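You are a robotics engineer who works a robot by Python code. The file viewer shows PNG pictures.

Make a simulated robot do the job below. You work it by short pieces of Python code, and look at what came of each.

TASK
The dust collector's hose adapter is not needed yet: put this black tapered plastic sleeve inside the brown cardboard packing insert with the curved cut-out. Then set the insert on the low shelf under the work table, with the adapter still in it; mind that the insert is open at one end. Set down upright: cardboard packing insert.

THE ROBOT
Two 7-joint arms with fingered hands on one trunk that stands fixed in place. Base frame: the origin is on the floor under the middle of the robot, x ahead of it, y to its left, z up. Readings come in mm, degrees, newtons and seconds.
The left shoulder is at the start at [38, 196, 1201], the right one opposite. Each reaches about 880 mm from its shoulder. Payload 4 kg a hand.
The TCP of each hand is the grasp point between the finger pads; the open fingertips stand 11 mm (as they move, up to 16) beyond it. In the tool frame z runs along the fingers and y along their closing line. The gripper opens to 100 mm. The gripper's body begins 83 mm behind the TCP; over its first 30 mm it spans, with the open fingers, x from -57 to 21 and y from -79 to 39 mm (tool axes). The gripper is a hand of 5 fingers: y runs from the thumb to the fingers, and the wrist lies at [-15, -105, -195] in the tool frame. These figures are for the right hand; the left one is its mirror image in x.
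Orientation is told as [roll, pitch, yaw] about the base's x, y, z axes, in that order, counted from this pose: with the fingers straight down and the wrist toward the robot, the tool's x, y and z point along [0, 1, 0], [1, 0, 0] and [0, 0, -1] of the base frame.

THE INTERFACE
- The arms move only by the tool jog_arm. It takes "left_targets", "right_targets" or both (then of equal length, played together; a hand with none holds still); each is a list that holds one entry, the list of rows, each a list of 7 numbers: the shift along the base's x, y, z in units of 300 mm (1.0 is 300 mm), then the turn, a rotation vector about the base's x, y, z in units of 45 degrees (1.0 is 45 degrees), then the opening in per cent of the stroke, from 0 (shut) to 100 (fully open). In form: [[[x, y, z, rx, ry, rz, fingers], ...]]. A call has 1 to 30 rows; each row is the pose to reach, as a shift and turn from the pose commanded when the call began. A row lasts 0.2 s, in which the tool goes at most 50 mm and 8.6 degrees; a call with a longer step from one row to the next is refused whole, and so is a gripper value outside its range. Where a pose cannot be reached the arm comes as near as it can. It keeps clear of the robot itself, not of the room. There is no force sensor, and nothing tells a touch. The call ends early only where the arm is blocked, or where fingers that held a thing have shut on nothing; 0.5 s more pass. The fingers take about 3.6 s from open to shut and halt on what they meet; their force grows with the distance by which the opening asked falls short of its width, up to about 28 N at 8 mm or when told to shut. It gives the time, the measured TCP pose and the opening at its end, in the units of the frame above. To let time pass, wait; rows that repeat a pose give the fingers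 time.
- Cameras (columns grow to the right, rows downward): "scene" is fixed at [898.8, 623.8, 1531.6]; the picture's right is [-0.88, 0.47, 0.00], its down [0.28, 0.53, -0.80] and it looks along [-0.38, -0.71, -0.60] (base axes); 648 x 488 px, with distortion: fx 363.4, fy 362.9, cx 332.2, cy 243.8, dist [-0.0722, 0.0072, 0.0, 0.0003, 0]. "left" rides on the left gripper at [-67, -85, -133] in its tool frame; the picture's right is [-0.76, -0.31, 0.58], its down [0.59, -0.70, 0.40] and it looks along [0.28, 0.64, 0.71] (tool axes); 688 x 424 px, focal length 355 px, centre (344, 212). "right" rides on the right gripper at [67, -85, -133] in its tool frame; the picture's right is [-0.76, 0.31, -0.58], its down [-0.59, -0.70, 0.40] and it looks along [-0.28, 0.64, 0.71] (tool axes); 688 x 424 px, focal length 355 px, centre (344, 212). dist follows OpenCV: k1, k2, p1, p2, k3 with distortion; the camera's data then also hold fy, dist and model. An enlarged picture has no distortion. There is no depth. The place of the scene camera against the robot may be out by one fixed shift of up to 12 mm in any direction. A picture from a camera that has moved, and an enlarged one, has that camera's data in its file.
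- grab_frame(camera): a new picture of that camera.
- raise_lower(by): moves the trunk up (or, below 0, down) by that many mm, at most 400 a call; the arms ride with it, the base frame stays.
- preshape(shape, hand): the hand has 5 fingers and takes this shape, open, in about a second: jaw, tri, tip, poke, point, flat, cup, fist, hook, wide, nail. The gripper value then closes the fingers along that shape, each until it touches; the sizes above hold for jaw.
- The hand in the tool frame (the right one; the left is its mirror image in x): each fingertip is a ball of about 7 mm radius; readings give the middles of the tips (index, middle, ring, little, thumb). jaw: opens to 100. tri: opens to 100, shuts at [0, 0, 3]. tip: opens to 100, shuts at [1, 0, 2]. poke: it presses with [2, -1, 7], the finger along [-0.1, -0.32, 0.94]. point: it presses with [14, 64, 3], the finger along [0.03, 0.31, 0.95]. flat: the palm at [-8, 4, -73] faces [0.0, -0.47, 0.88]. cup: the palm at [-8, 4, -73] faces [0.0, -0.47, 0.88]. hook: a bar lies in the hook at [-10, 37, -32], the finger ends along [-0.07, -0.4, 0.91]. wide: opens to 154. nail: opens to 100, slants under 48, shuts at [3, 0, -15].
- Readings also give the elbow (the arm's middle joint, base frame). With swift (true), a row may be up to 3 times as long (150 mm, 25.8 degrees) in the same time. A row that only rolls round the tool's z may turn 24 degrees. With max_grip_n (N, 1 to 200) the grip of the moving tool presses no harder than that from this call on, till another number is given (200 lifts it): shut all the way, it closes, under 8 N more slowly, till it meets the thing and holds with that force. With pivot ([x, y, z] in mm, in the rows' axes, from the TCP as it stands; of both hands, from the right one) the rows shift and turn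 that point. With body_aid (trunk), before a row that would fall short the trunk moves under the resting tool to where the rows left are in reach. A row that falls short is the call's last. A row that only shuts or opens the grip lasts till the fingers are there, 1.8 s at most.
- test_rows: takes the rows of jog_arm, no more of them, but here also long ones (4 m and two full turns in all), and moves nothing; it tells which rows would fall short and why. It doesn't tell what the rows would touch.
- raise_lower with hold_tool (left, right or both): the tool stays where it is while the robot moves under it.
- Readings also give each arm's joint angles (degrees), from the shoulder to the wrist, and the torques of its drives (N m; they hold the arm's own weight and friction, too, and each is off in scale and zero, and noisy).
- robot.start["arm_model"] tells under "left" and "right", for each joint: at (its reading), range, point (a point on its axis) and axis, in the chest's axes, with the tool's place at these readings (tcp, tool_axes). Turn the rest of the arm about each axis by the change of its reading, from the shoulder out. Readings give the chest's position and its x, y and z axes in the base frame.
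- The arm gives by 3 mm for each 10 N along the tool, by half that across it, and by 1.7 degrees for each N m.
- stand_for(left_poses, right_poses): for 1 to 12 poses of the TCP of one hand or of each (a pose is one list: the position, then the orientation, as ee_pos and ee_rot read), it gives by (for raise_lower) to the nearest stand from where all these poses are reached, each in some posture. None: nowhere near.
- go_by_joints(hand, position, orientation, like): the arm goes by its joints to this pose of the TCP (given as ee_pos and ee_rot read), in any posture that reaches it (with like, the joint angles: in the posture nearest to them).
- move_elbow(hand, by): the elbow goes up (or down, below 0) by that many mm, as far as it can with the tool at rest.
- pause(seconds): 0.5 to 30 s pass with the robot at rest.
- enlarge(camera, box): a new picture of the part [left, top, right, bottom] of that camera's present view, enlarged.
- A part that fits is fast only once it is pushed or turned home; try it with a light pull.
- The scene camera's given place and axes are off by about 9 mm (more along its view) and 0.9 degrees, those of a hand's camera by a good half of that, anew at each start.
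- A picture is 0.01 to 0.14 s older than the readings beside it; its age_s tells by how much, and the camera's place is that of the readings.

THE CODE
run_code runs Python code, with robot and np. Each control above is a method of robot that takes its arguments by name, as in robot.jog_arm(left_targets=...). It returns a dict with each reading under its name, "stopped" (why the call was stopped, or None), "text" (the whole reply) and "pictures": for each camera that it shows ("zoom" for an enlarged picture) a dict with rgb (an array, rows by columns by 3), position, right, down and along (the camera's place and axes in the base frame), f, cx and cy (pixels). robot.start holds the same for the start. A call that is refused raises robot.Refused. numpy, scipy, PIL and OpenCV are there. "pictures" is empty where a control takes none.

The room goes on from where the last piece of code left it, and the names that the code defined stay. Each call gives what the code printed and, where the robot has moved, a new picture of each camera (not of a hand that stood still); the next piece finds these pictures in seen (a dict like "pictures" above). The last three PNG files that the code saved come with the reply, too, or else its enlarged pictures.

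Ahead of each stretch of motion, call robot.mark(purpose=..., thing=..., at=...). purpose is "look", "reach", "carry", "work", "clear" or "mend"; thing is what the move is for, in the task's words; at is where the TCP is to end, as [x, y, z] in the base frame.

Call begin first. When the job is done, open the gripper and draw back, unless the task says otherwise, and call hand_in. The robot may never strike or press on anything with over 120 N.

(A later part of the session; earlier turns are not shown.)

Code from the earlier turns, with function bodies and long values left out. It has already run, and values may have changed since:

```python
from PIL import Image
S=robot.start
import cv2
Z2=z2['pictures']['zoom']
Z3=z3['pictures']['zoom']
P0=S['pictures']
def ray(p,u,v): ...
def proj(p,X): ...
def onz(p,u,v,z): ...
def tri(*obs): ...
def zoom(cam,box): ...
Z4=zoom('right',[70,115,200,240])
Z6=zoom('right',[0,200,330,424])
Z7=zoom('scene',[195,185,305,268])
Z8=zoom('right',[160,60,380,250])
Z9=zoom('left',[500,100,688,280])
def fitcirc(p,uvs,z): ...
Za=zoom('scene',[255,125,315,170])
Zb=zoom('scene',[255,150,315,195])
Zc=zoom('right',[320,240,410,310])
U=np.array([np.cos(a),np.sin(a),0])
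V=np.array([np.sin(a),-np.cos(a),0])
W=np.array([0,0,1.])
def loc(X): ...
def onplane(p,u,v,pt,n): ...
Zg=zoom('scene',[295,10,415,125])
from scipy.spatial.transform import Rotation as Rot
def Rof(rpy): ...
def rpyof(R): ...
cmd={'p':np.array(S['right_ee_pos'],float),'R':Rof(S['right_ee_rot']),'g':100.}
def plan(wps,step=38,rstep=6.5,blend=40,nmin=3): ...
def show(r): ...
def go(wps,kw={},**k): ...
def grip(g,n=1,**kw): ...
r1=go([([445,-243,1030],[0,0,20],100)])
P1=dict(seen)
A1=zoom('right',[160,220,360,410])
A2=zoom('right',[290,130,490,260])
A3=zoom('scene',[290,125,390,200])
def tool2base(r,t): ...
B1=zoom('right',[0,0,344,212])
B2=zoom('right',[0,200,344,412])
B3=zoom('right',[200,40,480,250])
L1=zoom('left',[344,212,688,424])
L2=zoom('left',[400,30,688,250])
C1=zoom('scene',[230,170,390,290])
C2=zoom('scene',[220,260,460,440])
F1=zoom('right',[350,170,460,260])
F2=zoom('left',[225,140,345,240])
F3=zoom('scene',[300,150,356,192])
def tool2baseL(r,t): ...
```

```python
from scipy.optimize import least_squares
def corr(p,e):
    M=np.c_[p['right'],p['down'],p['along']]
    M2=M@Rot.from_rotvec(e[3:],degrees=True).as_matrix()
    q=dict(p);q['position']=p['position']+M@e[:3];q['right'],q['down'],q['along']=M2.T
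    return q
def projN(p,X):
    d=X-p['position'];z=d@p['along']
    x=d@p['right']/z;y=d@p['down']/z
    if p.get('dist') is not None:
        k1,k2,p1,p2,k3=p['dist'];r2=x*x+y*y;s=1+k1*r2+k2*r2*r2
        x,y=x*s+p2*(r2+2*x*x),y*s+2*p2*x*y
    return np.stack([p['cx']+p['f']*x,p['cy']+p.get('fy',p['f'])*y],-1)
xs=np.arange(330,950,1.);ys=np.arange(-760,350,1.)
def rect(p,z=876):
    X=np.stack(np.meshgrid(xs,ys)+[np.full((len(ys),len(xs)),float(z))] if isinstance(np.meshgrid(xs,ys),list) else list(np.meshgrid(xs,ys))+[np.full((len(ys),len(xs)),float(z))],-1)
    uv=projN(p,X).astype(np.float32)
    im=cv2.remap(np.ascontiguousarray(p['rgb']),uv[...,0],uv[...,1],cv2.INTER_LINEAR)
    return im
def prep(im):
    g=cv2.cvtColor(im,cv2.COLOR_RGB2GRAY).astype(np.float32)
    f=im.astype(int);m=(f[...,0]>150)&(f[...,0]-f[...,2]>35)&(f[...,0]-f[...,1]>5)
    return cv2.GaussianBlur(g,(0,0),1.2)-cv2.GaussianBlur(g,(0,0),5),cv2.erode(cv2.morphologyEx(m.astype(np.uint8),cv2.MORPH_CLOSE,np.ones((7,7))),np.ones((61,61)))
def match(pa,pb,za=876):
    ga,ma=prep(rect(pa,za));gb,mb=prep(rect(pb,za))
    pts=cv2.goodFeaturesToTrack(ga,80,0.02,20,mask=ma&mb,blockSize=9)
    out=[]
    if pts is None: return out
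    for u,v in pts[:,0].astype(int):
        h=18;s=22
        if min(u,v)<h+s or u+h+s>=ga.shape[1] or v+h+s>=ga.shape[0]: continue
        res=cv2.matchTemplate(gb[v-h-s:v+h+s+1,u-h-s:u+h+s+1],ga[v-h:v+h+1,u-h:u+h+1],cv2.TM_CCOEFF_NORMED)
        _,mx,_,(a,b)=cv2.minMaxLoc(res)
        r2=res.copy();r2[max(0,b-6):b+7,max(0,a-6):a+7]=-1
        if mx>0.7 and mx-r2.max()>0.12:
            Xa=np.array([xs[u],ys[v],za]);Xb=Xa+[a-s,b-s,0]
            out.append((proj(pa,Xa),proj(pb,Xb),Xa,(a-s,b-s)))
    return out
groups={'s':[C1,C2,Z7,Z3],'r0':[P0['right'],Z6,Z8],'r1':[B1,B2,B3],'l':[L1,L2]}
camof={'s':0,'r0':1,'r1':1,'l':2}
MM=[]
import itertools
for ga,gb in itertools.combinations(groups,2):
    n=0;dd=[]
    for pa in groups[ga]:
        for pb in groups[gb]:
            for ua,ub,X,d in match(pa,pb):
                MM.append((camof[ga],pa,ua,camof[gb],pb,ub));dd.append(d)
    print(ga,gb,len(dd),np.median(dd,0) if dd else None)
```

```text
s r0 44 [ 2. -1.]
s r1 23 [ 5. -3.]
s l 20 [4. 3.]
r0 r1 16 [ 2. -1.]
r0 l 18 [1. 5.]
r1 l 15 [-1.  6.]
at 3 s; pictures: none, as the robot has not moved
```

```python
KN=[]
ft=r1['right_fingertips'];fl=r1['left_fingertips']
for i,uv in zip((0,1,2),[(208,174),(294,259),(408,318)]): KN.append((1,F1,uv,tool2base(r1,ft[i]),0.7))
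for i,uv in zip((0,1,2),[(504,218),(425,298),(319,350)]): KN.append((2,F2,uv,tool2baseL(r1,fl[i]),0.7))
for i,uv in enumerate([(221,434),(165,431),(117,397),(82,295),(494,293)]): KN.append((0,F3,uv,tool2base(r1,ft[i]),1.2))
KN.append((0,Zg,(368,391),tool2baseL(r1,fl[4]),1.2))
PT=[[(0,Z7,595,325),(1,Z8,139,163),(2,Z9,517,382),(1,A2,103,327)],[(0,Z7,201,441),(1,Z8,285,29),(2,Z9,289,151),(1,A2,386,96)],
    [(0,Z7,411,83),(1,Z8,457,396)],[(0,Z7,70,163),(1,Z8,533,236)],
    [(0,Zb,442,40),(1,Zc,216,187)],[(0,Zb,83,162),(1,Zc,425,59)],[(0,Zb,469,419),(1,Z2,208,201)]]
def tri2(obs,E):
    A=np.zeros((3,3));b=np.zeros(3);R=[]
    for c,p,u,v in obs:
        o,d=ray(corr(p,E[c]),u,v);M=np.eye(3)-np.outer(d,d);A+=M;b+=M@o;R.append((o,M))
    X=np.linalg.solve(A,b);return X,np.concatenate([M@(X-o) for o,M in R])
def resid(x):
    E=x[:18].reshape(3,6);z=x[18];r=[]
    for ca,pa,ua,cb,pb,ub in MM:
        r+=list((onz(corr(pa,E[ca]),*ua,z)-onz(corr(pb,E[cb]),*ub,z))[:2]/1.5)
    for c,p,uv,X,s in KN:
        o,d=ray(corr(p,E[c]),*uv);r+=list(np.cross(d,X-o)/s)
    for obs in PT: r+=list(tri2(obs,E)[1]/0.8)
    r+=list(E[0]/[9,9,9,.6,.6,.6])+list(E[1]/[4,4,4,.35,.35,.35])+list(E[2]/[4,4,4,.35,.35,.35])
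    return np.array(r)
sol=least_squares(resid,np.r_[np.zeros(18),876],loss='soft_l1')
E=sol.x[:18].reshape(3,6);zt=sol.x[18]
np.set_printoptions(precision=2)
print(E,zt,np.sqrt(np.mean(sol.fun**2)))
print(np.sqrt(np.diag(np.linalg.inv(sol.jac.T@sol.jac))))
np.set_printoptions(precision=1)
cs=lambda p:corr(p,E[0]);cr=lambda p:corr(p,E[1])
for obs in PT: X,rr=tri2(obs,E);print(X,np.abs(rr).max().round(1))
for z in (965,970,975,980):
    print(z,fitcirc(cs(Z3),[(250,137),(327,97),(403,132),(327,171)],z)[:2],fitcirc(cr(Z4),[(267,135),(365,66),(491,165),(392,238)],z)[:2],fitcirc(cr(A1),[(292,180),(395,68),(520,205),(418,323),(325,101),(485,293)],z))
print('bottom',fitcirc(cr(Z4),[(192,280),(206,320),(260,368),(340,389),(420,371)],zt),fitcirc(cr(A1),[(146,212),(136,262),(152,330),(200,383),(265,400)],zt))
for z in (945,950,955): print('neck base',z,fitcirc(cr(A1),[(266,200),(276,260),(310,308),(365,329),(280,145)],z))
for z in (920,925,930): print('shoulder',z,fitcirc(cr(A1),[(180,235),(200,315),(260,377),(330,397),(430,360),(230,110),(325,66)],z))
```

```text
[[-10.89  12.54  -0.11   0.16   0.46  -0.15]
 [ -8.51  -7.04   0.47  -0.22  -0.    -0.02]
 [  0.38   0.38   4.57  -0.24  -0.11   0.01]] 870.5402812943843 0.8256331856542819
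[2.02 1.07 2.9  0.06 0.11 0.09 0.53 0.59 0.95 0.11 0.07 0.08 0.82 0.7
 1.3  0.13 0.14 0.11 0.73]
[ 579.  -215.4  870.5] 0.4
[ 787.9 -216.6  870.6] 0.5
[ 577.  -504.2  871.2] 0.4
[ 785.9 -505.8  871.8] 0.5
[ 446.6 -497.8 1021.9] 0.4
[ 550.9 -566.3  973.1] 0.1
[ 435.7 -517.9  870.5] 0.2
965 (array([ 445. , -243.1]), np.float64(33.7)) (array([ 452.8, -234.1]), np.float64(34.1)) (array([ 452.5, -235.6]), np.float64(34.7), array([ 0.2, -0.1,  0.2, -0.2, -0.1, -0. ]))
970 (array([ 449.2, -235.3]), np.float64(33.4)) (array([ 449.9, -235.2]), np.float64(33.7)) (array([ 449.7, -234.6]), np.float64(33.8), array([ 0.2, -0.1,  0.2, -0.2, -0.1, -0. ]))
975 (array([ 453.4, -227.5]), np.float64(33.1)) (array([ 446.9, -236.3]), np.float64(33.3)) (array([ 447. , -233.7]), np.float64(33.0), array([ 0.2, -0.1,  0.2, -0.2, -0.1, -0. ]))
980 (array([ 457.6, -219.7]), np.float64(32.8)) (array([ 444. , -237.5]), np.float64(32.9)) (array([ 444.2, -232.8]), np.float64(32.1), array([ 0.2, -0.1,  0.1, -0.2, -0.1, -0. ]))
bottom (array([ 450.1, -235.4]), np.float64(49.1), array([-0.1,  0.1, -0.1, -0. ,  0. ])) (array([ 449.2, -234.9]), np.float64(48.5), array([-0. ,  0.1, -0.1,  0.1, -0. ]))
neck base 945 (array([ 451.5, -235.4]), np.float64(34.1), array([-0.3, -0.1,  0.4, -0.2,  0.2]))
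neck base 950 (array([ 449. , -234.6]), np.float64(33.3), array([-0.3, -0.1,  0.4, -0.2,  0.2]))
neck base 955 (array([ 446.5, -233.7]), np.float64(32.6), array([-0.3, -0.1,  0.4, -0.2,  0.2]))
shoulder 920 (array([ 452.6, -235.9]), np.float64(50.5), array([ 0.1,  0.2, -0.2, -0.2,  0.2, -0.1, -0. ]))
shoulder 925 (array([ 450.4, -235.2]), np.float64(49.5), array([ 0.1,  0.2, -0.2, -0.2,  0.2, -0.1, -0. ]))
shoulder 930 (array([ 448.1, -234.4]), np.float64(48.5), array([ 0.1,  0.2, -0.2, -0.2,  0.2, -0.1, -0. ]))
at 3 s; pictures: none, as the robot has not moved
```

```python
cmd['p']=cmd['p']+np.array([1.0,0.4,-0.4])
robot.mark(purpose='reach',thing='hose adapter (black tapered plastic sleeve)',at=[449,-233,959])
r2=go([([448.8,-233,1000],None,96),([448.8,-232.7,959],None,86)],step=22,blend=15)
r3=grip(61)
```

```text
stopped None
time_s 4.4
right_ee_pos [448.5, -233.3, 959.3]
right_ee_rot [0.1, 0.1, 19.9]
right_width 88.8
right_fingertips [[6.5, 50.4, 1.6], [-11.3, 50.3, 4.8], [-27.6, 49.7, 1.1], [-42.8, 48.9, -18.4], [0.4, -51.3, 3.7]]
right_joint angles [43.2, 70.9, -42.6, 130.5, 57.8, -67.5, 35.0]
right_joint torques [9.92, 8.44, 7.76, 2.73, -0.24, 0.59, 0.01]
right_elbow [138.2, -515.6, 1112.7]
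chest position [19.1, -0.9, 1201.4]
trunk travel left (down, up) [-398.0, 348.0]
left_ee_pos [517.8, -52.1, 1310.0]
stopped None
time_s 5.9
right_ee_pos [448.3, -233.1, 959.6]
right_ee_rot [0.0, 0.2, 19.9]
right_width 59.3
right_fingertips [[5.7, 36.1, 4.5], [-11.2, 37.9, 3.6], [-26.6, 31.6, 0.7], [-43.0, 32.6, -13.3], [-0.8, -38.4, 3.1]]
right_joint angles [43.3, 70.7, -42.6, 130.5, 57.9, -67.8, 35.0]
right_joint torques [9.65, 7.29, 7.28, 2.04, -0.25, 0.57, -0.05]
right_elbow [137.9, -513.3, 1114.5]
chest position [19.1, -0.8, 1201.4]
trunk travel left (down, up) [-398.0, 348.0]
left_ee_pos [517.7, -52.0, 1310.0]
at 6 s; pictures: scene, right
```

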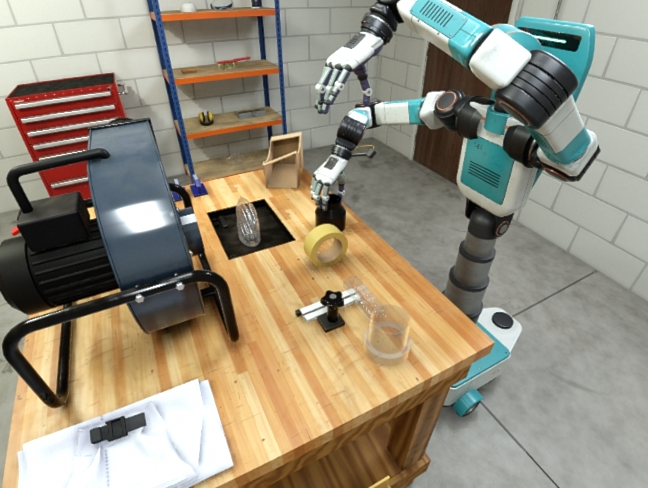

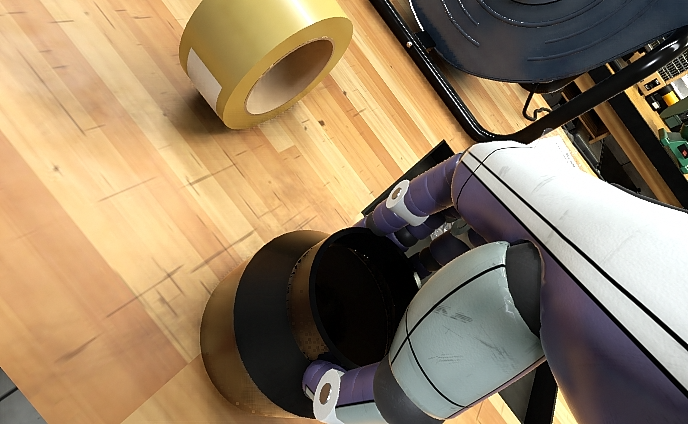

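```python
P3=dict(seen)
G1=zoom('right',[190,190,450,424])
G2=zoom('scene',[300,175,372,235])
print(r3['text'])
```

```text
time_s: 5.9
left_ee_pos: [517.7, -52.0, 1310.0]
left_ee_rot: [-0.1, 0.1, 0.1]
left_width: 99.9
left_shape: jaw
left_fingertips: [[-6.5, 55.5, -0.4], [11.0, 56.8, 3.6], [28.2, 58.3, -0.2], [42.6, 52.9, -20.7], [-0.1, -58.3, 3.1]]
left_joint angles: [125.2, 13.1, -79.6, 82.6, -96.2, 98.4, -111.4]
left_joint torques: [18.36, 1.99, 5.86, -3.36, -0.92, -0.27, 0.02]
left_elbow: [323.3, 245.5, 1385.5]
right_ee_pos: [448.3, -233.1, 959.6]
right_ee_rot: [0.0, 0.2, 19.9]
right_width: 59.3
right_shape: jaw
right_fingertips: [[5.7, 36.1, 4.5], [-11.2, 37.9, 3.6], [-26.6, 31.6, 0.7], [-43.0, 32.6, -13.3], [-0.8, -38.4, 3.1]]
right_joint angles: [43.3, 70.7, -42.6, 130.5, 57.9, -67.8, 35.0]
right_joint torques: [9.65, 7.29, 7.28, 2.04, -0.25, 0.57, -0.05]
right_elbow: [137.9, -513.3, 1114.5]
right joints allow a turn about the tool's z of: [120.0, -210.0]
trunk travel left (down, up): [-398.0, 348.0]
chest position: [19.1, -0.8, 1201.4]
chest axes: [[0.9983, 0.0001, -0.0586], [-0.0001, 1.0, 0.0001], [0.0586, -0.0001, 0.9983]]
at 6 s; pictures: 044_zoom.png, 045_zoom.png
```

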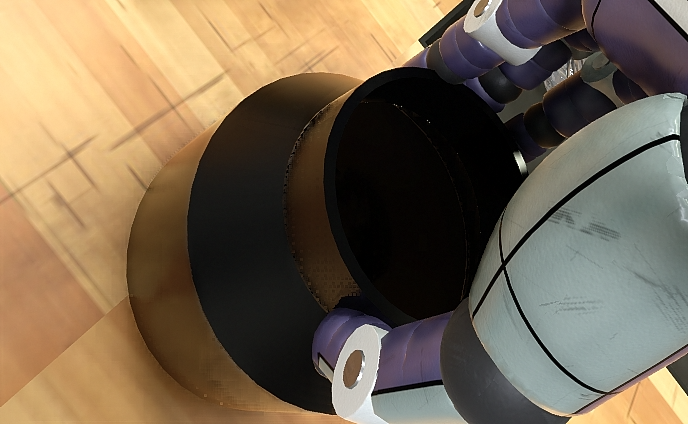

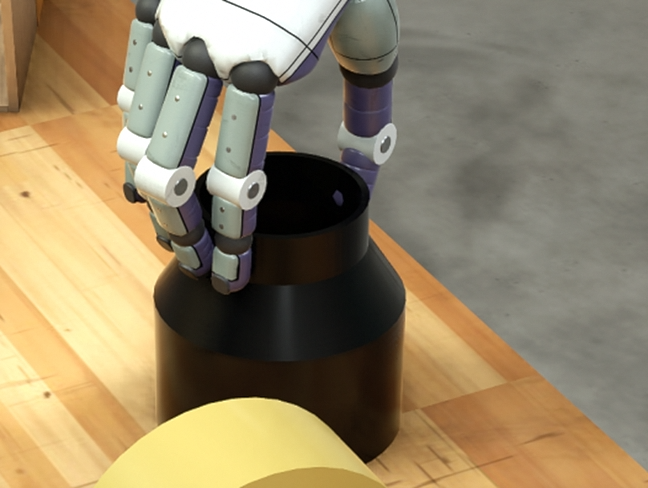

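```python
print('top',fitcirc(cr(G1),[(324,180),(335,115),(400,68),(345,265),(480,100),(527,170)],970))
print('shoulder',fitcirc(cr(G1),[(187,230),(205,150),(250,95),(310,72),(210,320),(270,390)],927))
print('bottom',fitcirc(cr(G1),[(127,260),(145,195),(145,340),(200,395)],870.5))
pn=tri2(PT[6],E)[0];pf=onz(cs(Zb),121,413,zt)
print(pn,pf,np.linalg.norm(pf-pn),np.degrees(np.arctan2(*(pf-pn)[[1,0]])))
for uv in [(208,201),(278,326),(323,400)]: print(uv,onz(cr(Z2),*uv,zt))
for uv in [(469,419),(495,300),(521,187)]: print(uv,onz(cs(Zb),*uv,zt))
O=np.array([436.2,-518.2,870.5])
print('near top front outer',loc(tri2([(0,Zb,442,40),(1,Zc,216,187)],E)[0]))
print('near top front inner',loc(tri2([(0,Zb,428,40),(1,Zc,226,181)],E)[0]))
print('near cut',loc(tri2([(0,Zb,449,14),(1,Zc,269,279)],E)[0]))
print('far top front outer',loc(tri2([(0,Zb,83,162),(1,Zc,425,59)],E)[0]))
print('far top front inner',loc(tri2([(0,Zb,96,163),(1,Zc,416,65)],E)[0]))
print('far cut',loc(tri2([(0,Zb,93,128),(1,Zc,474,125)],E)[0]))
print('tape bottom',loc(tri2([(0,Zb,495,300),(1,Z2,278,326)],E)[0]))
for uv in [(492,120),(503,79),(479,120),(490,79)]: print(uv,loc(onz(cs(Za),*uv,1022)))
for uv in [(134,406),(456,411),(226,150),(436,154)]: print('floor',uv,loc(onz(cs(Zb),*uv,zt+4.5)))
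for uv in [(357,158),(435,288)]: print('floor r',uv,loc(onz(cr(Z2),*uv,zt+4.5)))
```

```text
top (array([ 447.4, -233.2]), np.float64(33.5), array([-0.2,  0.5,  0. , -0.1, -0.5,  0.3]))
shoulder (array([ 447.8, -232.7]), np.float64(48.1), array([ 0.3, -0.1, -0.2,  0.1, -0.1,  0. ]))
bottom (array([ 447.6, -232.9]), np.float64(47.4), array([ 0.1, -0. , -0. ,  0. ]))
[ 435.7 -517.9  870.5] [ 543.6 -579.2  870.5] 124.03872504411713 -29.60168465933472
(208, 201) [ 435.9 -518.1  870.5]
(278, 326) [ 392.  -594.2  870.5]
(323, 400) [ 367.5 -640.8  870.5]
(469, 419) [ 435.6 -517.6  870.5]
(495, 300) [ 388.3 -599.7  870.5]
(521, 187) [ 337.7 -686.2  870.5]
near top front outer [ -1.1 -22.9 151.4]
near top front inner [  3.1 -22.6 150.9]
near cut [ -1.1  -1.  151.5]
far top front outer [123.3 -15.7 102.6]
far top front inner [119.1 -15.8 102.5]
far cut [123.5   5.5 105.6]
tape bottom [-1.9 87.   3.5]
(492, 120) [ -0.6 153.7 151.5]
(503, 79) [ -0.4 197.4 151.5]
(479, 120) [  4.2 153.4 151.5]
(490, 79) [  4.5 197.1 151.5]
floor (134, 406) [117.8  -3.9   4.5]
floor (456, 411) [ 3.3 -2.9  4.5]
floor (226, 150) [118.8 214.6   4.5]
floor (436, 154) [ 34.5 214.5   4.5]
floor r (357, 158) [117.4  34.5   4.5]
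floor r (435, 288) [119.8 140.4   4.5]
at 6 s; pictures: none, as the robot has not moved
```

```python
tgt=O+61.2*U+93*V+[0.7,0,0];print(tgt)
robot.mark(purpose='carry',thing='hose adapter into the cardboard packing insert',at=[float(tgt[0]),float(tgt[1]),964])
r=grip(54,max_grip_n=20)
r4=go([([448.5,-236,1040],None,None),([446,-400,1145],None,None),([tgt[0],tgt[1]+10,1145],None,None),([tgt[0],tgt[1],1122],None,None)],step=36,blend=45)
```

```text
[ 443.4 -629.3  870.5]
stopped None
time_s 6.6
right_ee_pos [448.2, -233.2, 959.6]
right_ee_rot [0.1, 0.4, 20.0]
right_width 57.2
right_fingertips [[5.9, 36.8, 4.2], [-11.2, 37.9, 3.6], [-27.4, 31.4, 1.4], [-43.4, 31.1, -12.2], [0.8, -38.1, 3.4]]
right_joint angles [43.4, 70.7, -42.6, 130.5, 58.0, -67.9, 34.9]
right_joint torques [9.71, 7.25, 7.34, 1.92, -0.2, 0.58, 0.0]
right_elbow [137.9, -513.3, 1114.5]
chest position [19.0, -0.8, 1201.4]
trunk travel left (down, up) [-398.0, 348.0]
left_ee_pos [517.7, -52.0, 1310.1]
stopped None
time_s 11.1
right_ee_pos [443.3, -629.7, 1123.4]
right_ee_rot [0.1, 0.1, 20.1]
right_width 56.8
right_fingertips [[5.9, 36.8, 4.2], [-11.7, 37.7, 3.3], [-27.4, 31.4, 1.4], [-43.4, 31.1, -12.2], [0.1, -39.0, 3.5]]
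right_joint angles [56.3, 83.7, -23.7, 66.0, 98.0, -86.7, -38.8]
right_joint torques [8.07, 12.16, 7.49, 2.94, 0.67, 0.7, 0.03]
right_elbow [94.7, -536.7, 1192.5]
chest position [19.1, -1.0, 1201.4]
trunk travel left (down, up) [-398.0, 348.0]
left_ee_pos [517.8, -52.2, 1310.0]
at 11 s; pictures: scene, right
```

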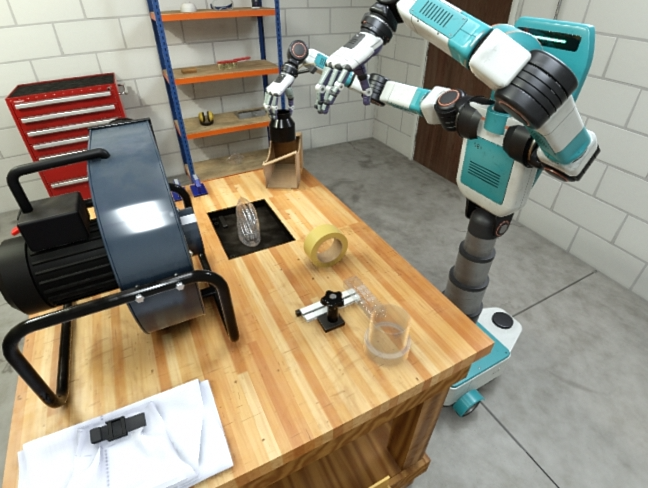

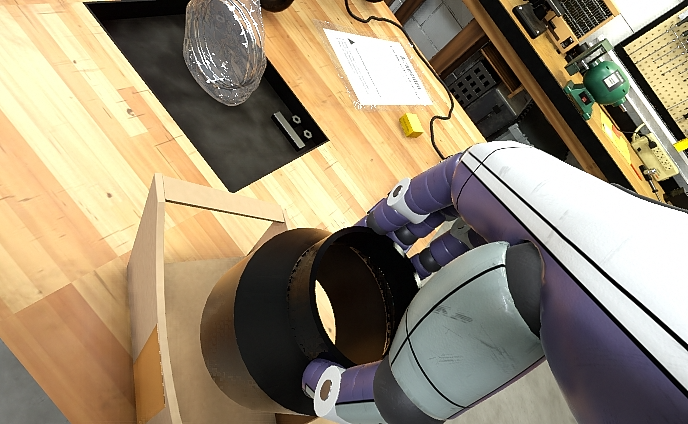

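```python
P4=dict(seen)
H1=zoom('right',[100,160,400,424])
H2=zoom('scene',[240,80,330,195])
def B(u,v,w): return O+u*U+v*V+w*W
near=[(0,0),(-22.9,151.4),(-1,151.5),(18,137),(39,125),(55,119.5),(75,117.5),(98,120),(130,133),(153.5,151.5),(197.4,151.5),(219,0),(0,0)]
far=[(0,0),(-15.7,102.6),(5.5,105.6),(24,96),(48,88.5),(67,87),(85,90),(120,103),(153,125),(199,130),(219,0),(0,0)]
def circ(c,r): t=np.linspace(0,2*np.pi,50);return np.array(c)+np.c_[r*np.cos(t),r*np.sin(t),0*t]
def draw(p,polys,name):
    im=np.ascontiguousarray(p['rgb']).copy()
    im=cv2.resize(im,None,fx=1.5,fy=1.5)
    for X,col in polys:
        uv=projN(p,np.array(X))*1.5
        cv2.polylines(im,[uv.round().astype(np.int32)],False,col,1,cv2.LINE_AA)
    Image.fromarray(im).save(name)
tc=np.array(r4['right_ee_pos'])-[0.7,0,0]
polys=[([B(-0.8,v,w) for v,w in near],(255,0,0)),([B(123.3,v,w) for v,w in far],(255,0,0)),(circ(tc-[0,0,89],49),(0,255,0)),(circ(tc+[0,0,10.4],33.7),(0,255,0)),(circ([tc[0],tc[1],875],49),(0,0,255))]
draw(cr(H1),polys,'a.png');draw(cs(H2),polys,'b.png')
```

```text
at 11 s; pictures: a.png, b.png
```

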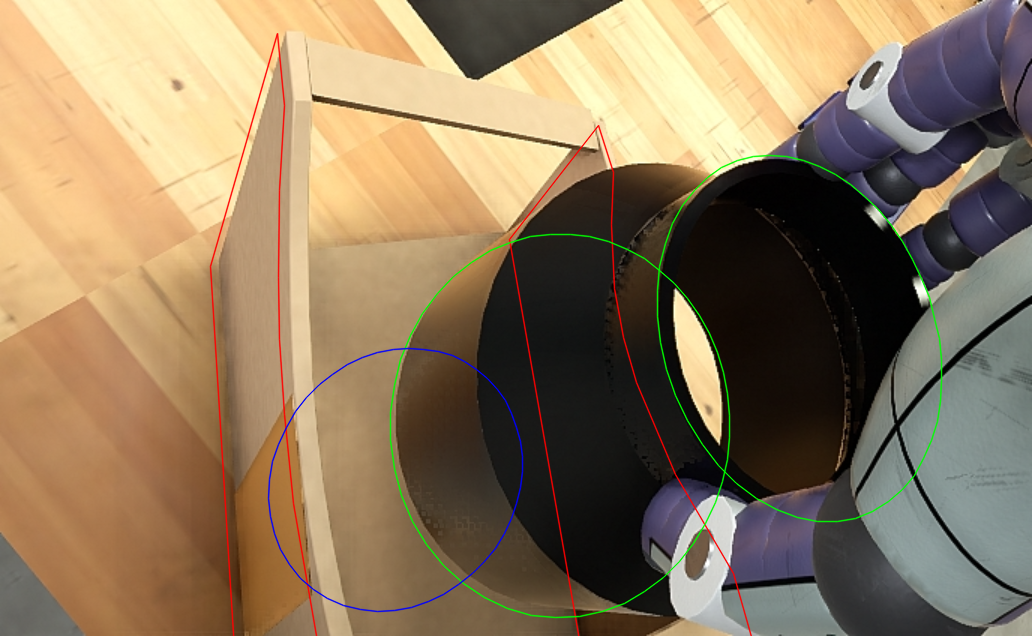

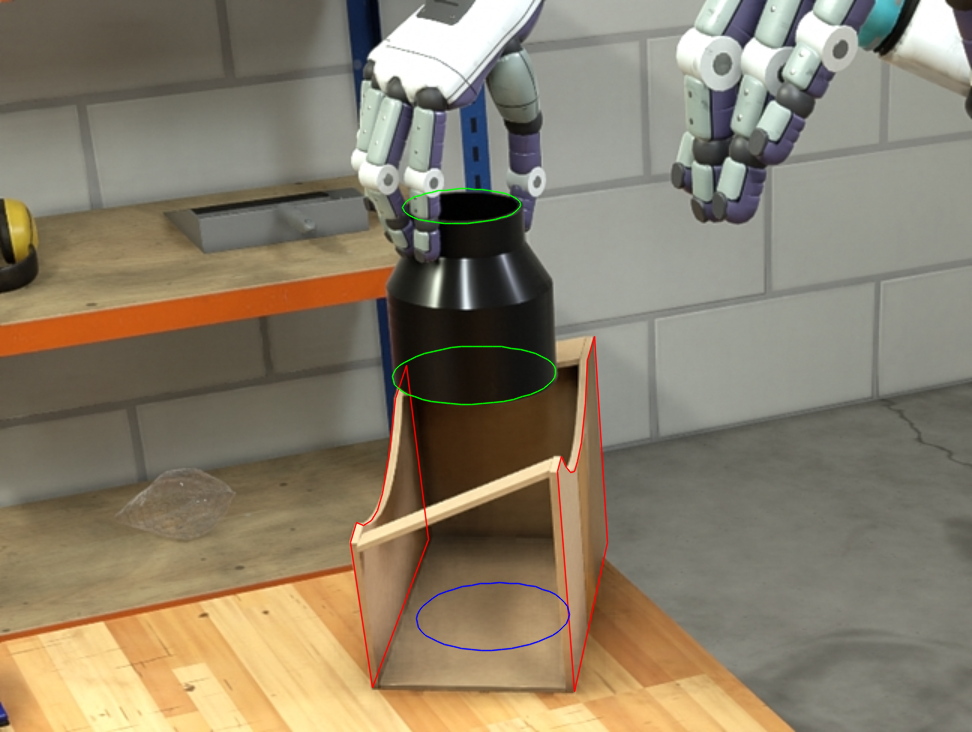

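```python
r5=go([([tgt[0]+0.3,tgt[1],963.2],None,None)],step=22)
I1=zoom('scene',[250,115,320,195])
```

```text
stopped None
time_s 13.6
right_ee_pos [442.0, -630.5, 963.8]
right_ee_rot [0.1, 0.2, 20.1]
right_width 57.2
right_fingertips [[5.9, 36.8, 4.2], [-11.7, 37.7, 3.3], [-27.4, 31.4, 1.4], [-43.4, 31.1, -12.2], [0.1, -39.0, 3.5]]
right_joint angles [34.0, 90.7, -39.0, 69.8, 121.6, -56.3, -51.1]
right_joint torques [7.3, 16.07, 7.75, -0.29, 0.38, 0.37, 0.0]
right_elbow [64.8, -538.3, 1198.1]
chest position [19.0, -0.7, 1201.5]
trunk travel left (down, up) [-398.0, 348.0]
left_ee_pos [517.7, -51.9, 1310.1]
at 14 s; pictures: scene, right, 052_zoom.png
```

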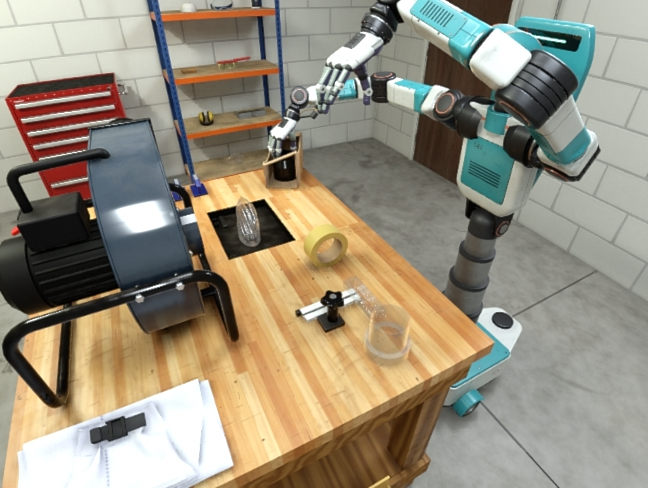

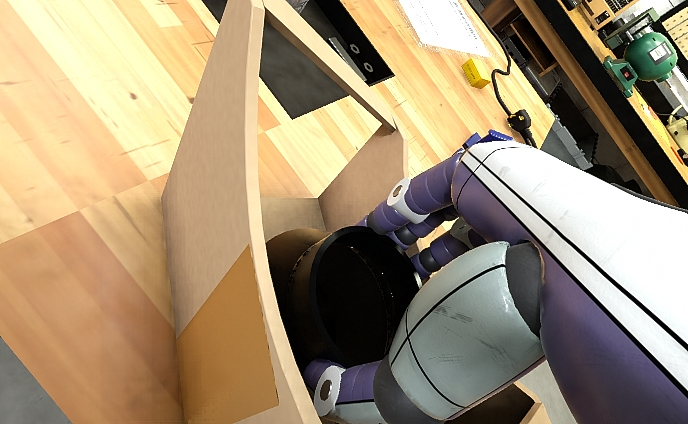

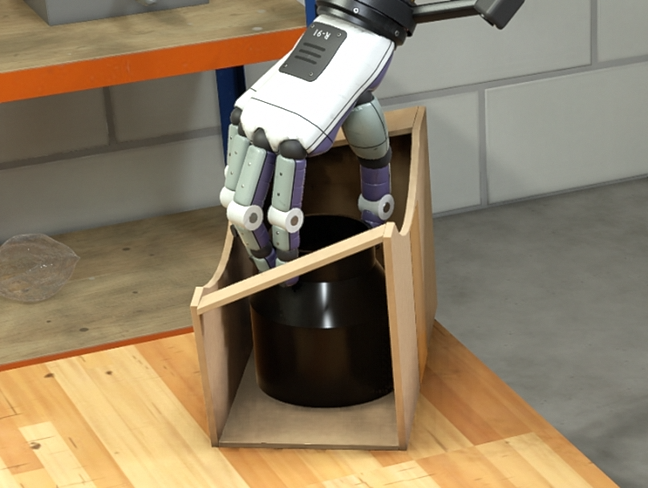

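```python
P5=dict(seen)
hv=B(61.5,97,0)
robot.mark(purpose='clear',thing='hose adapter',at=[float(hv[0]),float(hv[1]),1045])
r=grip(77)
r6=go([([tgt[0],tgt[1],1015],[0,0,16],77),([hv[0],hv[1],1045],[0,0,-30],100)],step=24,rstep=7,blend=20)
robot.mark(purpose='reach',thing='cardboard packing insert',at=[float(hv[0]),float(hv[1]),955])
r7=robot.preshape(shape='wide',hand='right');show(r7);cmd['g']=100
J1=zoom('scene',[240,90,340,195])
```

```text
stopped None
time_s 15.1
right_ee_pos [442.1, -630.9, 963.3]
right_ee_rot [0.1, 0.2, 19.9]
right_width 77.1
right_fingertips [[5.9, 46.2, 3.2], [-11.0, 45.6, 3.8], [-26.4, 45.6, 1.1], [-42.7, 45.9, -16.7], [-1.0, -47.3, 3.1]]
right_joint angles [33.9, 90.6, -39.0, 69.8, 121.7, -56.2, -51.2]
right_joint torques [7.41, 17.09, 8.26, 0.18, 0.57, 0.43, 0.01]
right_elbow [64.8, -538.3, 1198.1]
chest position [19.1, -1.0, 1201.4]
trunk travel left (down, up) [-398.0, 348.0]
left_ee_pos [517.8, -52.2, 1310.0]
stopped None
time_s 17.7
right_ee_pos [439.3, -632.7, 1046.3]
right_ee_rot [-0.1, -0.2, -30.1]
right_width 99.2
right_fingertips [[5.7, 54.9, -0.1], [-10.7, 56.4, 4.8], [-28.2, 57.1, 1.4], [-42.7, 53.8, -20.9], [-0.4, -58.4, 3.0]]
right_joint angles [30.9, 103.9, -34.2, 92.4, 83.0, -50.8, 32.3]
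right_joint torques [6.06, 15.4, 8.85, -1.0, -0.23, 0.69, 0.01]
right_elbow [31.3, -533.3, 1271.0]
chest position [18.1, -1.1, 1199.7]
trunk travel left (down, up) [-398.0, 348.0]
left_ee_pos [517.8, -52.1, 1310.0]
stopped None
time_s 18.6
right_ee_pos [439.4, -632.5, 1046.0]
right_ee_rot [-0.1, 0.1, -29.9]
right_width 152.5
right_fingertips [[6.8, 82.1, -20.2], [-10.1, 82.4, -15.1], [-28.4, 81.9, -16.0], [-46.1, 72.9, -39.3], [-0.8, -83.9, -12.8]]
right_joint angles [30.9, 103.8, -34.2, 92.3, 83.1, -50.7, 32.2]
right_joint torques [6.43, 15.99, 8.69, -0.95, -0.23, 0.73, 0.01]
right_elbow [31.3, -533.3, 1271.0]
chest position [18.1, -1.1, 1199.7]
trunk travel left (down, up) [-398.0, 348.0]
left_ee_pos [517.8, -52.1, 1310.0]
at 19 s; pictures: scene, right, 057_zoom.png
```

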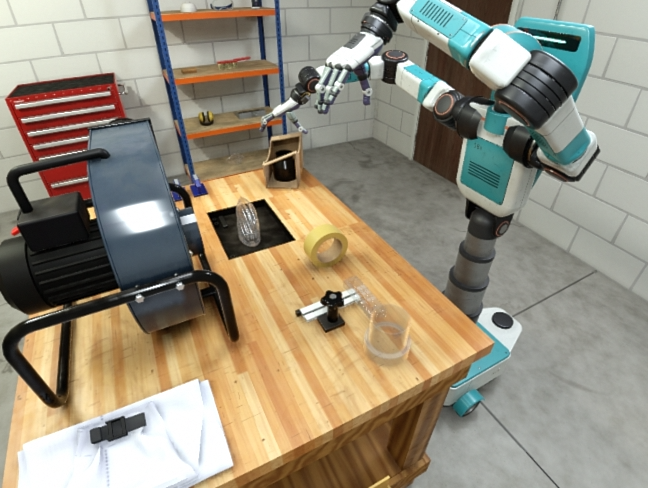

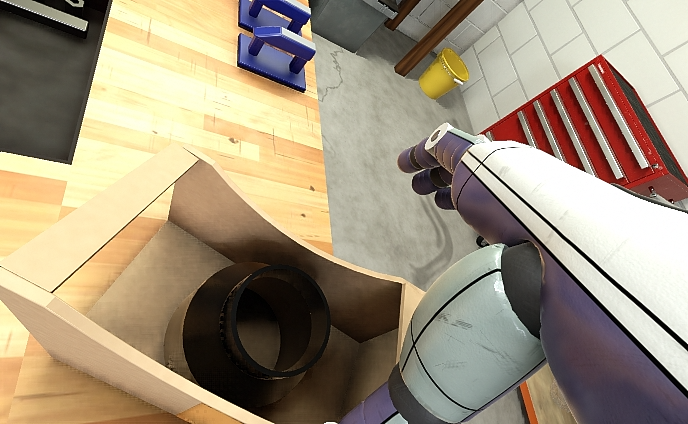

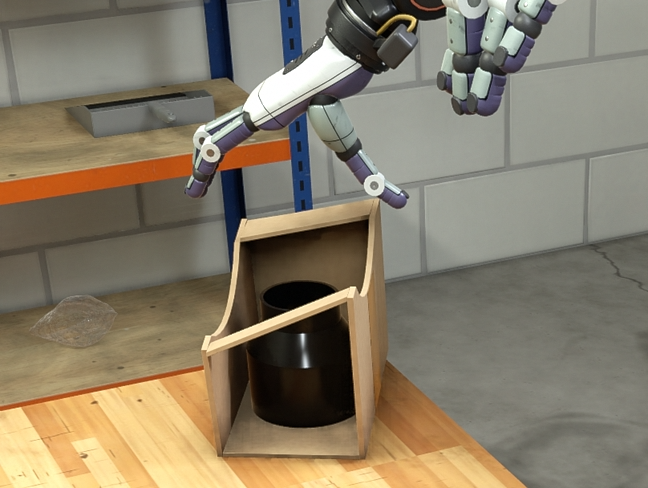

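```python
P7=dict(seen)
K1=zoom('right',[290,230,470,400])
print(r7['text'])
polys=[([B(-0.8,v,w) for v,w in near],(255,0,0)),([B(123.3,v,w) for v,w in far],(255,0,0)),(circ([441.4,-630.7,974],33.7),(0,255,0))]
draw(cr(P7['right']),polys,'a.png');draw(cr(K1),polys,'b.png');Image.fromarray(K1['rgb']).save('c.png')
def test(wps):
    rows=[]
    for p,rpy in wps:
        rows.append(list((np.array(p,float)-cmd['p'])/300)+list(Rot.from_matrix(Rof(rpy)@cmd['R'].T).as_rotvec(degrees=True)/45)+[cmd['g']])
    print(robot.test_rows(right_targets=[[[float(x) for x in r] for r in rows]])['text'])
g=B(59,176,128);print(g)
test([(g+[0,0,50],[0,0,-120]),(g,[0,0,-120]),(g+[0,0,50],[0,0,-120]),([200,-680,1040],[0,0,-80]),([200,-620,700],[0,0,-60])])
for poses in ([[490,-480,356,0,0,-90]],[[540,-450,356,0,0,-60]],[[600,-380,356,0,0,-30]],[[200,-620,420,0,0,-60]]):
    print(poses,robot.stand_for(right_poses=poses)['text'])
```

```text
time_s: 18.6
left_ee_pos: [517.8, -52.1, 1310.0]
left_ee_rot: [-0.1, 0.1, 0.1]
left_width: 99.9
left_shape: jaw
left_fingertips: [[-6.5, 55.5, -0.4], [11.0, 56.8, 3.6], [28.2, 58.3, -0.2], [42.6, 52.9, -20.7], [-0.1, -58.3, 3.1]]
left_joint angles: [125.3, 13.1, -79.6, 82.4, -96.2, 98.5, -111.5]
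left_joint torques: [18.61, 2.06, 6.5, -3.81, -0.94, -0.28, -0.03]
left_elbow: [322.1, 246.5, 1385.0]
right_ee_pos: [439.4, -632.5, 1046.0]
right_ee_rot: [-0.1, 0.1, -29.9]
right_width: 152.5
right_shape: wide
right_fingertips: [[6.8, 82.1, -20.2], [-10.1, 82.4, -15.1], [-28.4, 81.9, -16.0], [-46.1, 72.9, -39.3], [-0.8, -83.9, -12.8]]
right_joint angles: [30.9, 103.8, -34.2, 92.3, 83.1, -50.7, 32.2]
right_joint torques: [6.43, 15.99, 8.69, -0.95, -0.23, 0.73, 0.01]
right_elbow: [31.3, -533.3, 1271.0]
trunk travel left (down, up): [-398.0, 348.0]
chest position: [18.1, -1.1, 1199.7]
chest axes: [[0.9983, 0.0001, -0.0591], [-0.0001, 1.0, 0.0002], [0.0591, -0.0002, 0.9983]]
[ 399.3 -700.1  998.5]
every row is in reach
right fingertips at the last pose, as now bent (base frame): [[245.0, -688.0, 720.0], [231.0, -697.0, 715.0], [216.0, -705.0, 717.0], [196.0, -707.0, 739.0], [156.0, -547.0, 714.0]]
[[490, -480, 356, 0, 0, -90]] by: -300.0
[[540, -450, 356, 0, 0, -60]] by: -300.0
[[600, -380, 356, 0, 0, -30]] by: -300.0
[[200, -620, 420, 0, 0, -60]] by: -200.0
at 19 s; pictures: scene, a.png, b.png, c.png
```

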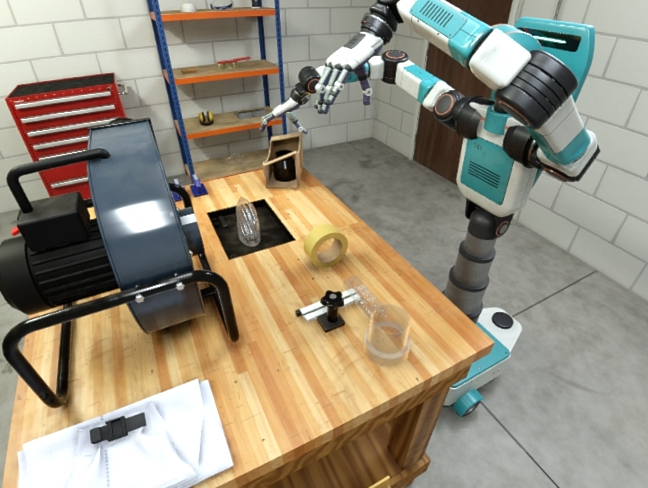

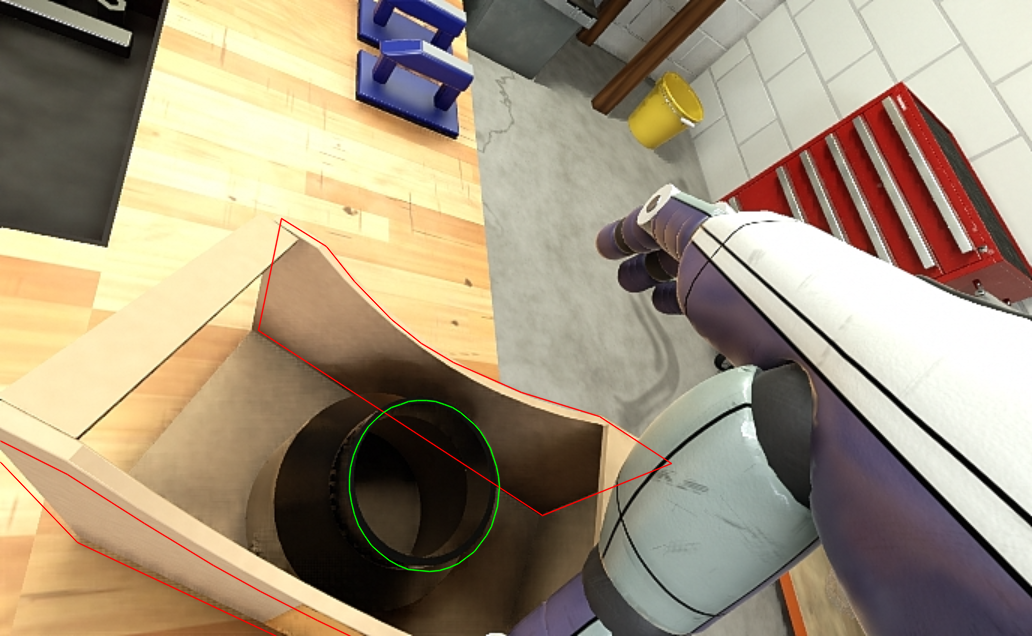

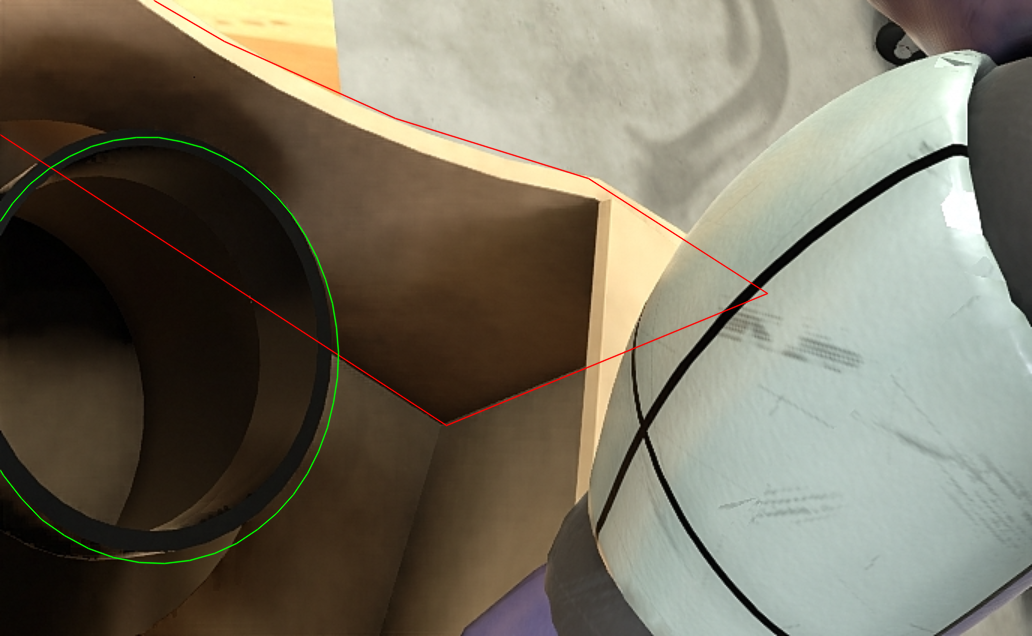

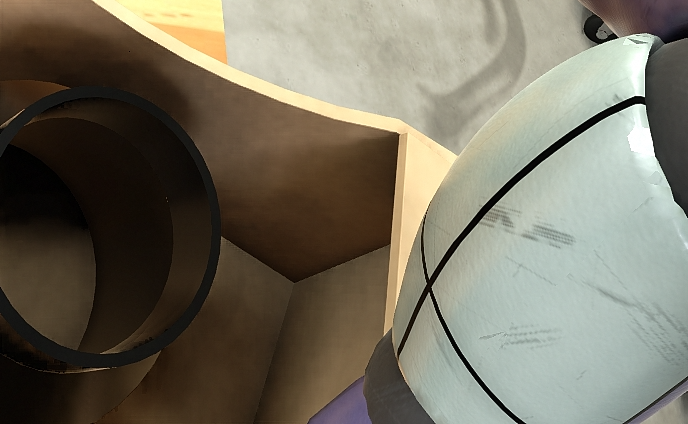

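```python
robot.mark(purpose='reach',thing='cardboard packing insert',at=[float(x) for x in g])
r=robot.preshape(shape='tri',hand='right');show(r)
r8=go([([g[0],g[1],1042],[0,0,-120],72)],rstep=8)
P8=None
```

```text
stopped None
time_s 19.5
right_ee_pos [439.3, -632.5, 1046.0]
right_ee_rot [-0.1, 0.0, -30.0]
right_width 99.8
right_fingertips [[9.1, 55.9, -0.1], [-9.2, 58.9, 3.3], [-24.1, -12.9, -33.3], [-36.1, -11.8, -38.3], [2.0, -59.3, 3.9]]
right_joint angles [30.9, 103.8, -34.2, 92.4, 83.1, -50.7, 32.2]
right_joint torques [6.44, 16.47, 9.01, -0.89, -0.21, 0.6, 0.02]
right_elbow [31.3, -533.3, 1271.0]
chest position [18.1, -1.1, 1199.8]
trunk travel left (down, up) [-398.0, 348.0]
left_ee_pos [517.8, -52.1, 1310.0]
stopped None
time_s 22.8
right_ee_pos [398.7, -701.1, 1042.7]
right_ee_rot [0.1, 0.2, -119.8]
right_width 71.1
right_fingertips [[9.1, 43.9, 3.6], [-8.8, 43.0, 3.8], [-22.6, -17.4, -41.4], [-32.6, -16.0, -48.5], [-0.6, -43.1, 3.2]]
right_joint angles [57.4, 74.6, -34.5, 71.8, 36.2, -115.0, 96.3]
right_joint torques [10.8, 11.08, 7.08, 2.47, -0.62, 0.01, -0.01]
right_elbow [138.2, -522.7, 1156.8]
chest position [18.3, -1.2, 1200.0]
trunk travel left (down, up) [-398.0, 348.0]
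left_ee_pos [517.9, -52.2, 1310.1]
at 23 s; pictures: scene, right
```

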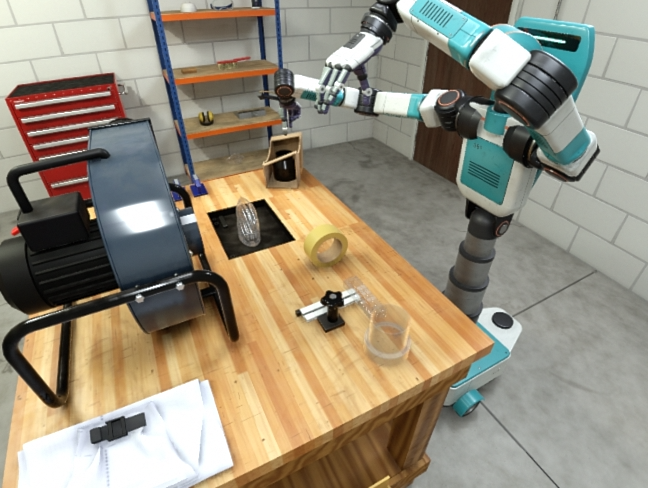

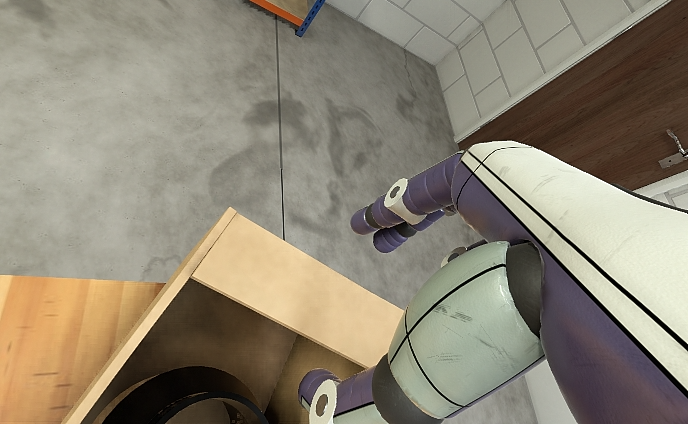

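```python
P8=dict(seen)
M1=zoom('right',[160,190,440,400])
M2=zoom('scene',[258,100,318,160])
polys=[([B(-0.8,v,w) for v,w in near],(255,0,0)),([B(123.3,v,w) for v,w in far],(255,0,0)),([B(3.5,153.5,151.5),B(119,153.5,125)],(0,0,255)),([B(3.5,197.4,151.5),B(119,199,130)],(0,0,255))]
polys+= [(circ(tool2base(r8,t),7),(0,255,0)) for t in r8['right_fingertips']]
draw(cr(M1),polys,'a.png');draw(cs(M2),polys,'b.png')
```

```text
at 23 s; pictures: a.png, b.png
```

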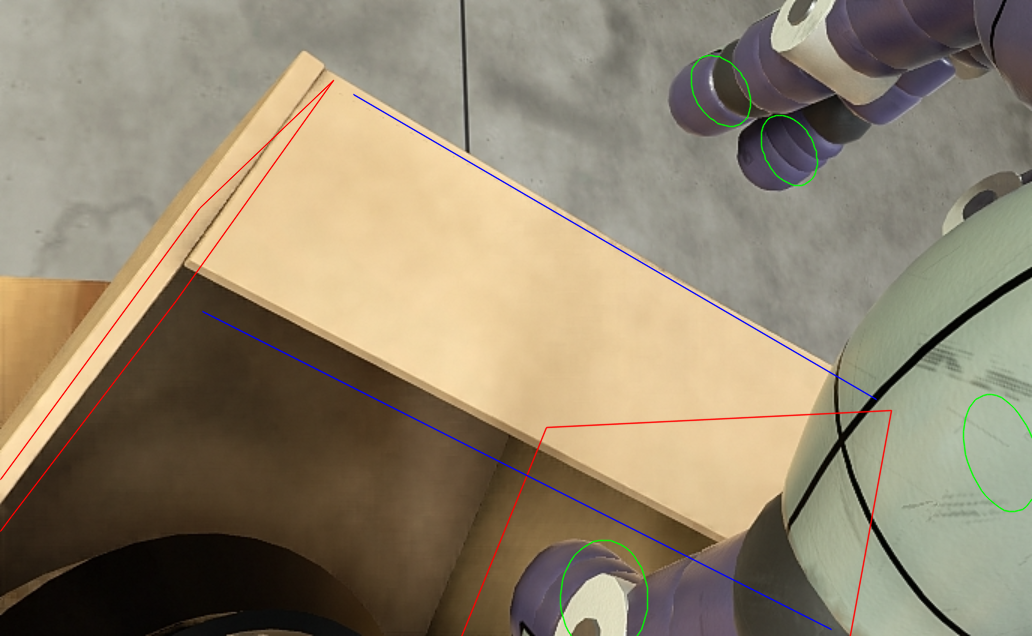

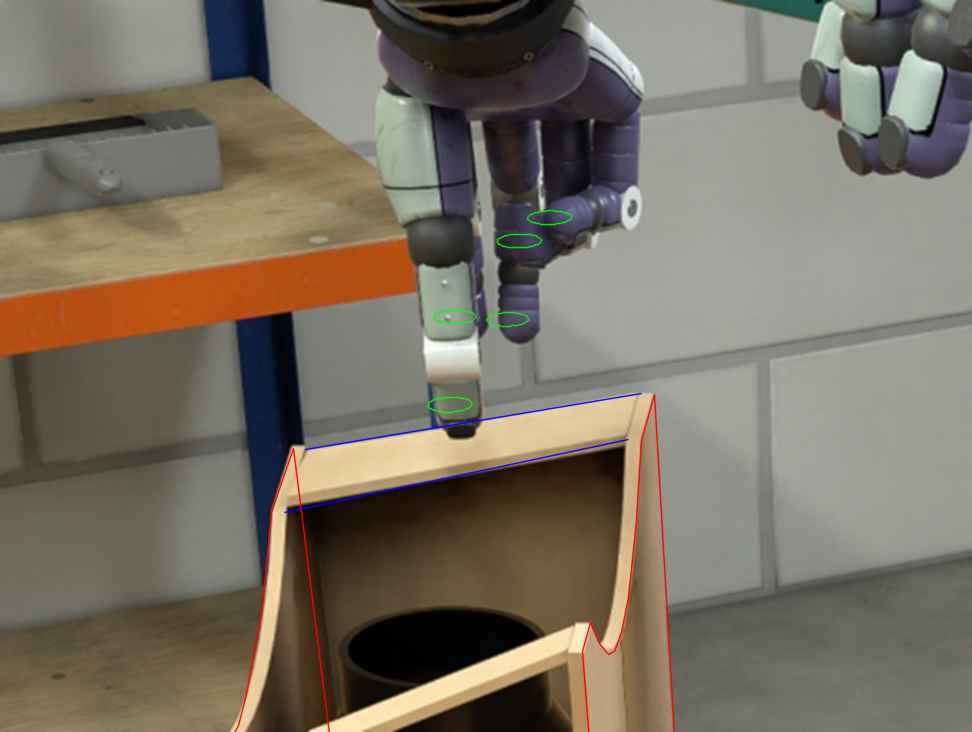

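```python
for obs in ([(1,M1,324/1.5,67/1.5),(0,M2,306/1.5,448/1.5)],[(1,M1,189/1.5,258/1.5),(0,M2,288/1.5,493/1.5)],[(1,M1,189/1.5,258/1.5),(1,K1,407,134)],[(0,M2,288/1.5,493/1.5),(1,K1,407,134)]):
    X,rr=tri2(obs,E);print(loc(X),np.abs(rr).max().round(1))
n=np.cross(B(3.5,160,151.5)-B(119,160,128),V);n/=np.linalg.norm(n)
for uv in [(324,67),(580,215),(833,364),(189,258),(450,398),(725,538)]:
    print(uv,loc(onplane(cr(M1),uv[0]/1.5,uv[1]/1.5,B(119,160,128),n)))
print('TCP',loc(r8['right_ee_pos']))
for t in r8['right_fingertips']: print(loc(tool2base(r8,t)))
for uv in [(706,98),(774,153),(570,600)]: print('seen tips',loc(onz(cr(M1),uv[0]/1.5,uv[1]/1.5,1039)))
print('middle tip',loc(tri2([(1,M1,774/1.5,153/1.5),(0,M2,519/1.5,322/1.5)],E)[0]))
for rr_,pp in ((r1,P1),(r4,P4),(r7,P7),(r8,P8)):
    R=Rof(rr_['right_ee_rot']);p=pp['right'];print(R.T@(p['position']-rr_['right_ee_pos']),(R.T@p['along']*100))
```

```text
[122.7 202.7 127.8] 3.1
[122.1 159.5 128.4] 3.5
[124.9 161.5 121.5] 0.5
[117.4 154.9 131. ] 0.0
(324, 67) [125.7 202.2 126.6]
(580, 215) [ 71.5 201.2 137.7]
(833, 364) [ 14.1 199.6 149.3]
(189, 258) [125.5 159.  126.7]
(450, 398) [ 78.8 158.5 136.2]
(725, 538) [ 26.3 159.  146.9]
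TCP [ 59.  177.1 172.2]
[ 68.2 221.  168.5]
[ 50.3 220.2 168.2]
[ 36.2 160.  213.6]
[ 26.2 161.4 220.7]
[ 58.2 134.  169.1]
seen tips [ 70.5 217.1 168.5]
seen tips [ 53.4 216.8 168.5]
seen tips [ 62.7 131.6 168.5]
middle tip [ 48.4 222.7 164.5]
[  65.8  -84.6 -135.3] [-28.4  64.1  71.3]
[  67.3  -83.4 -133.8] [-28.5  64.2  71.2]
[  67.3  -83.8 -132.5] [-28.5  64.3  71.1]
[  67.8  -86.1 -134.1] [-28.4  64.2  71.2]
at 23 s; pictures: none, as the robot has not moved
```

```python
g2=g+3.5*U+2.5*V;g2[2]=999
robot.mark(purpose='reach',thing='cardboard packing insert',at=[float(x) for x in g2])
r9=go([(g2,None,64)],step=18)
r10=grip(20,max_grip_n=20)
N1=zoom('scene',[250,110,325,195])
```

```text
stopped None
time_s 24.3
right_ee_pos [398.9, -704.1, 1000.0]
right_ee_rot [0.1, 0.2, -119.7]
right_width 65.1
right_fingertips [[8.7, 39.0, 4.3], [-9.2, 38.5, 3.7], [-23.5, -16.9, -41.9], [-33.1, -15.5, -48.6], [-0.2, -39.1, 3.3]]
right_joint angles [51.2, 74.5, -34.2, 71.1, 38.3, -110.0, 99.8]
right_joint torques [10.63, 11.74, 6.58, 2.07, -0.65, -0.08, -0.02]
right_elbow [136.1, -522.1, 1145.7]
chest position [18.1, -1.1, 1200.0]
trunk travel left (down, up) [-398.0, 348.0]
left_ee_pos [517.8, -52.1, 1310.0]
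stopped None
time_s 26.0
right_ee_pos [399.5, -703.8, 1001.0]
right_ee_rot [0.0, 0.0, -119.8]
right_width 26.2
right_fingertips [[7.8, 13.8, 2.8], [-8.8, 11.0, 0.7], [-23.1, -18.9, -46.8], [-32.2, -17.4, -56.3], [2.1, -9.6, -2.5]]
right_joint angles [51.2, 74.5, -34.3, 71.2, 38.1, -110.0, 99.9]
right_joint torques [10.82, 12.39, 7.46, 2.25, -0.61, -0.12, -0.01]
right_elbow [133.4, -519.9, 1145.2]
chest position [18.4, -1.2, 1200.0]
trunk travel left (down, up) [-398.0, 348.0]
left_ee_pos [518.1, -52.2, 1309.9]
at 26 s; pictures: scene, right, 073_zoom.png
```

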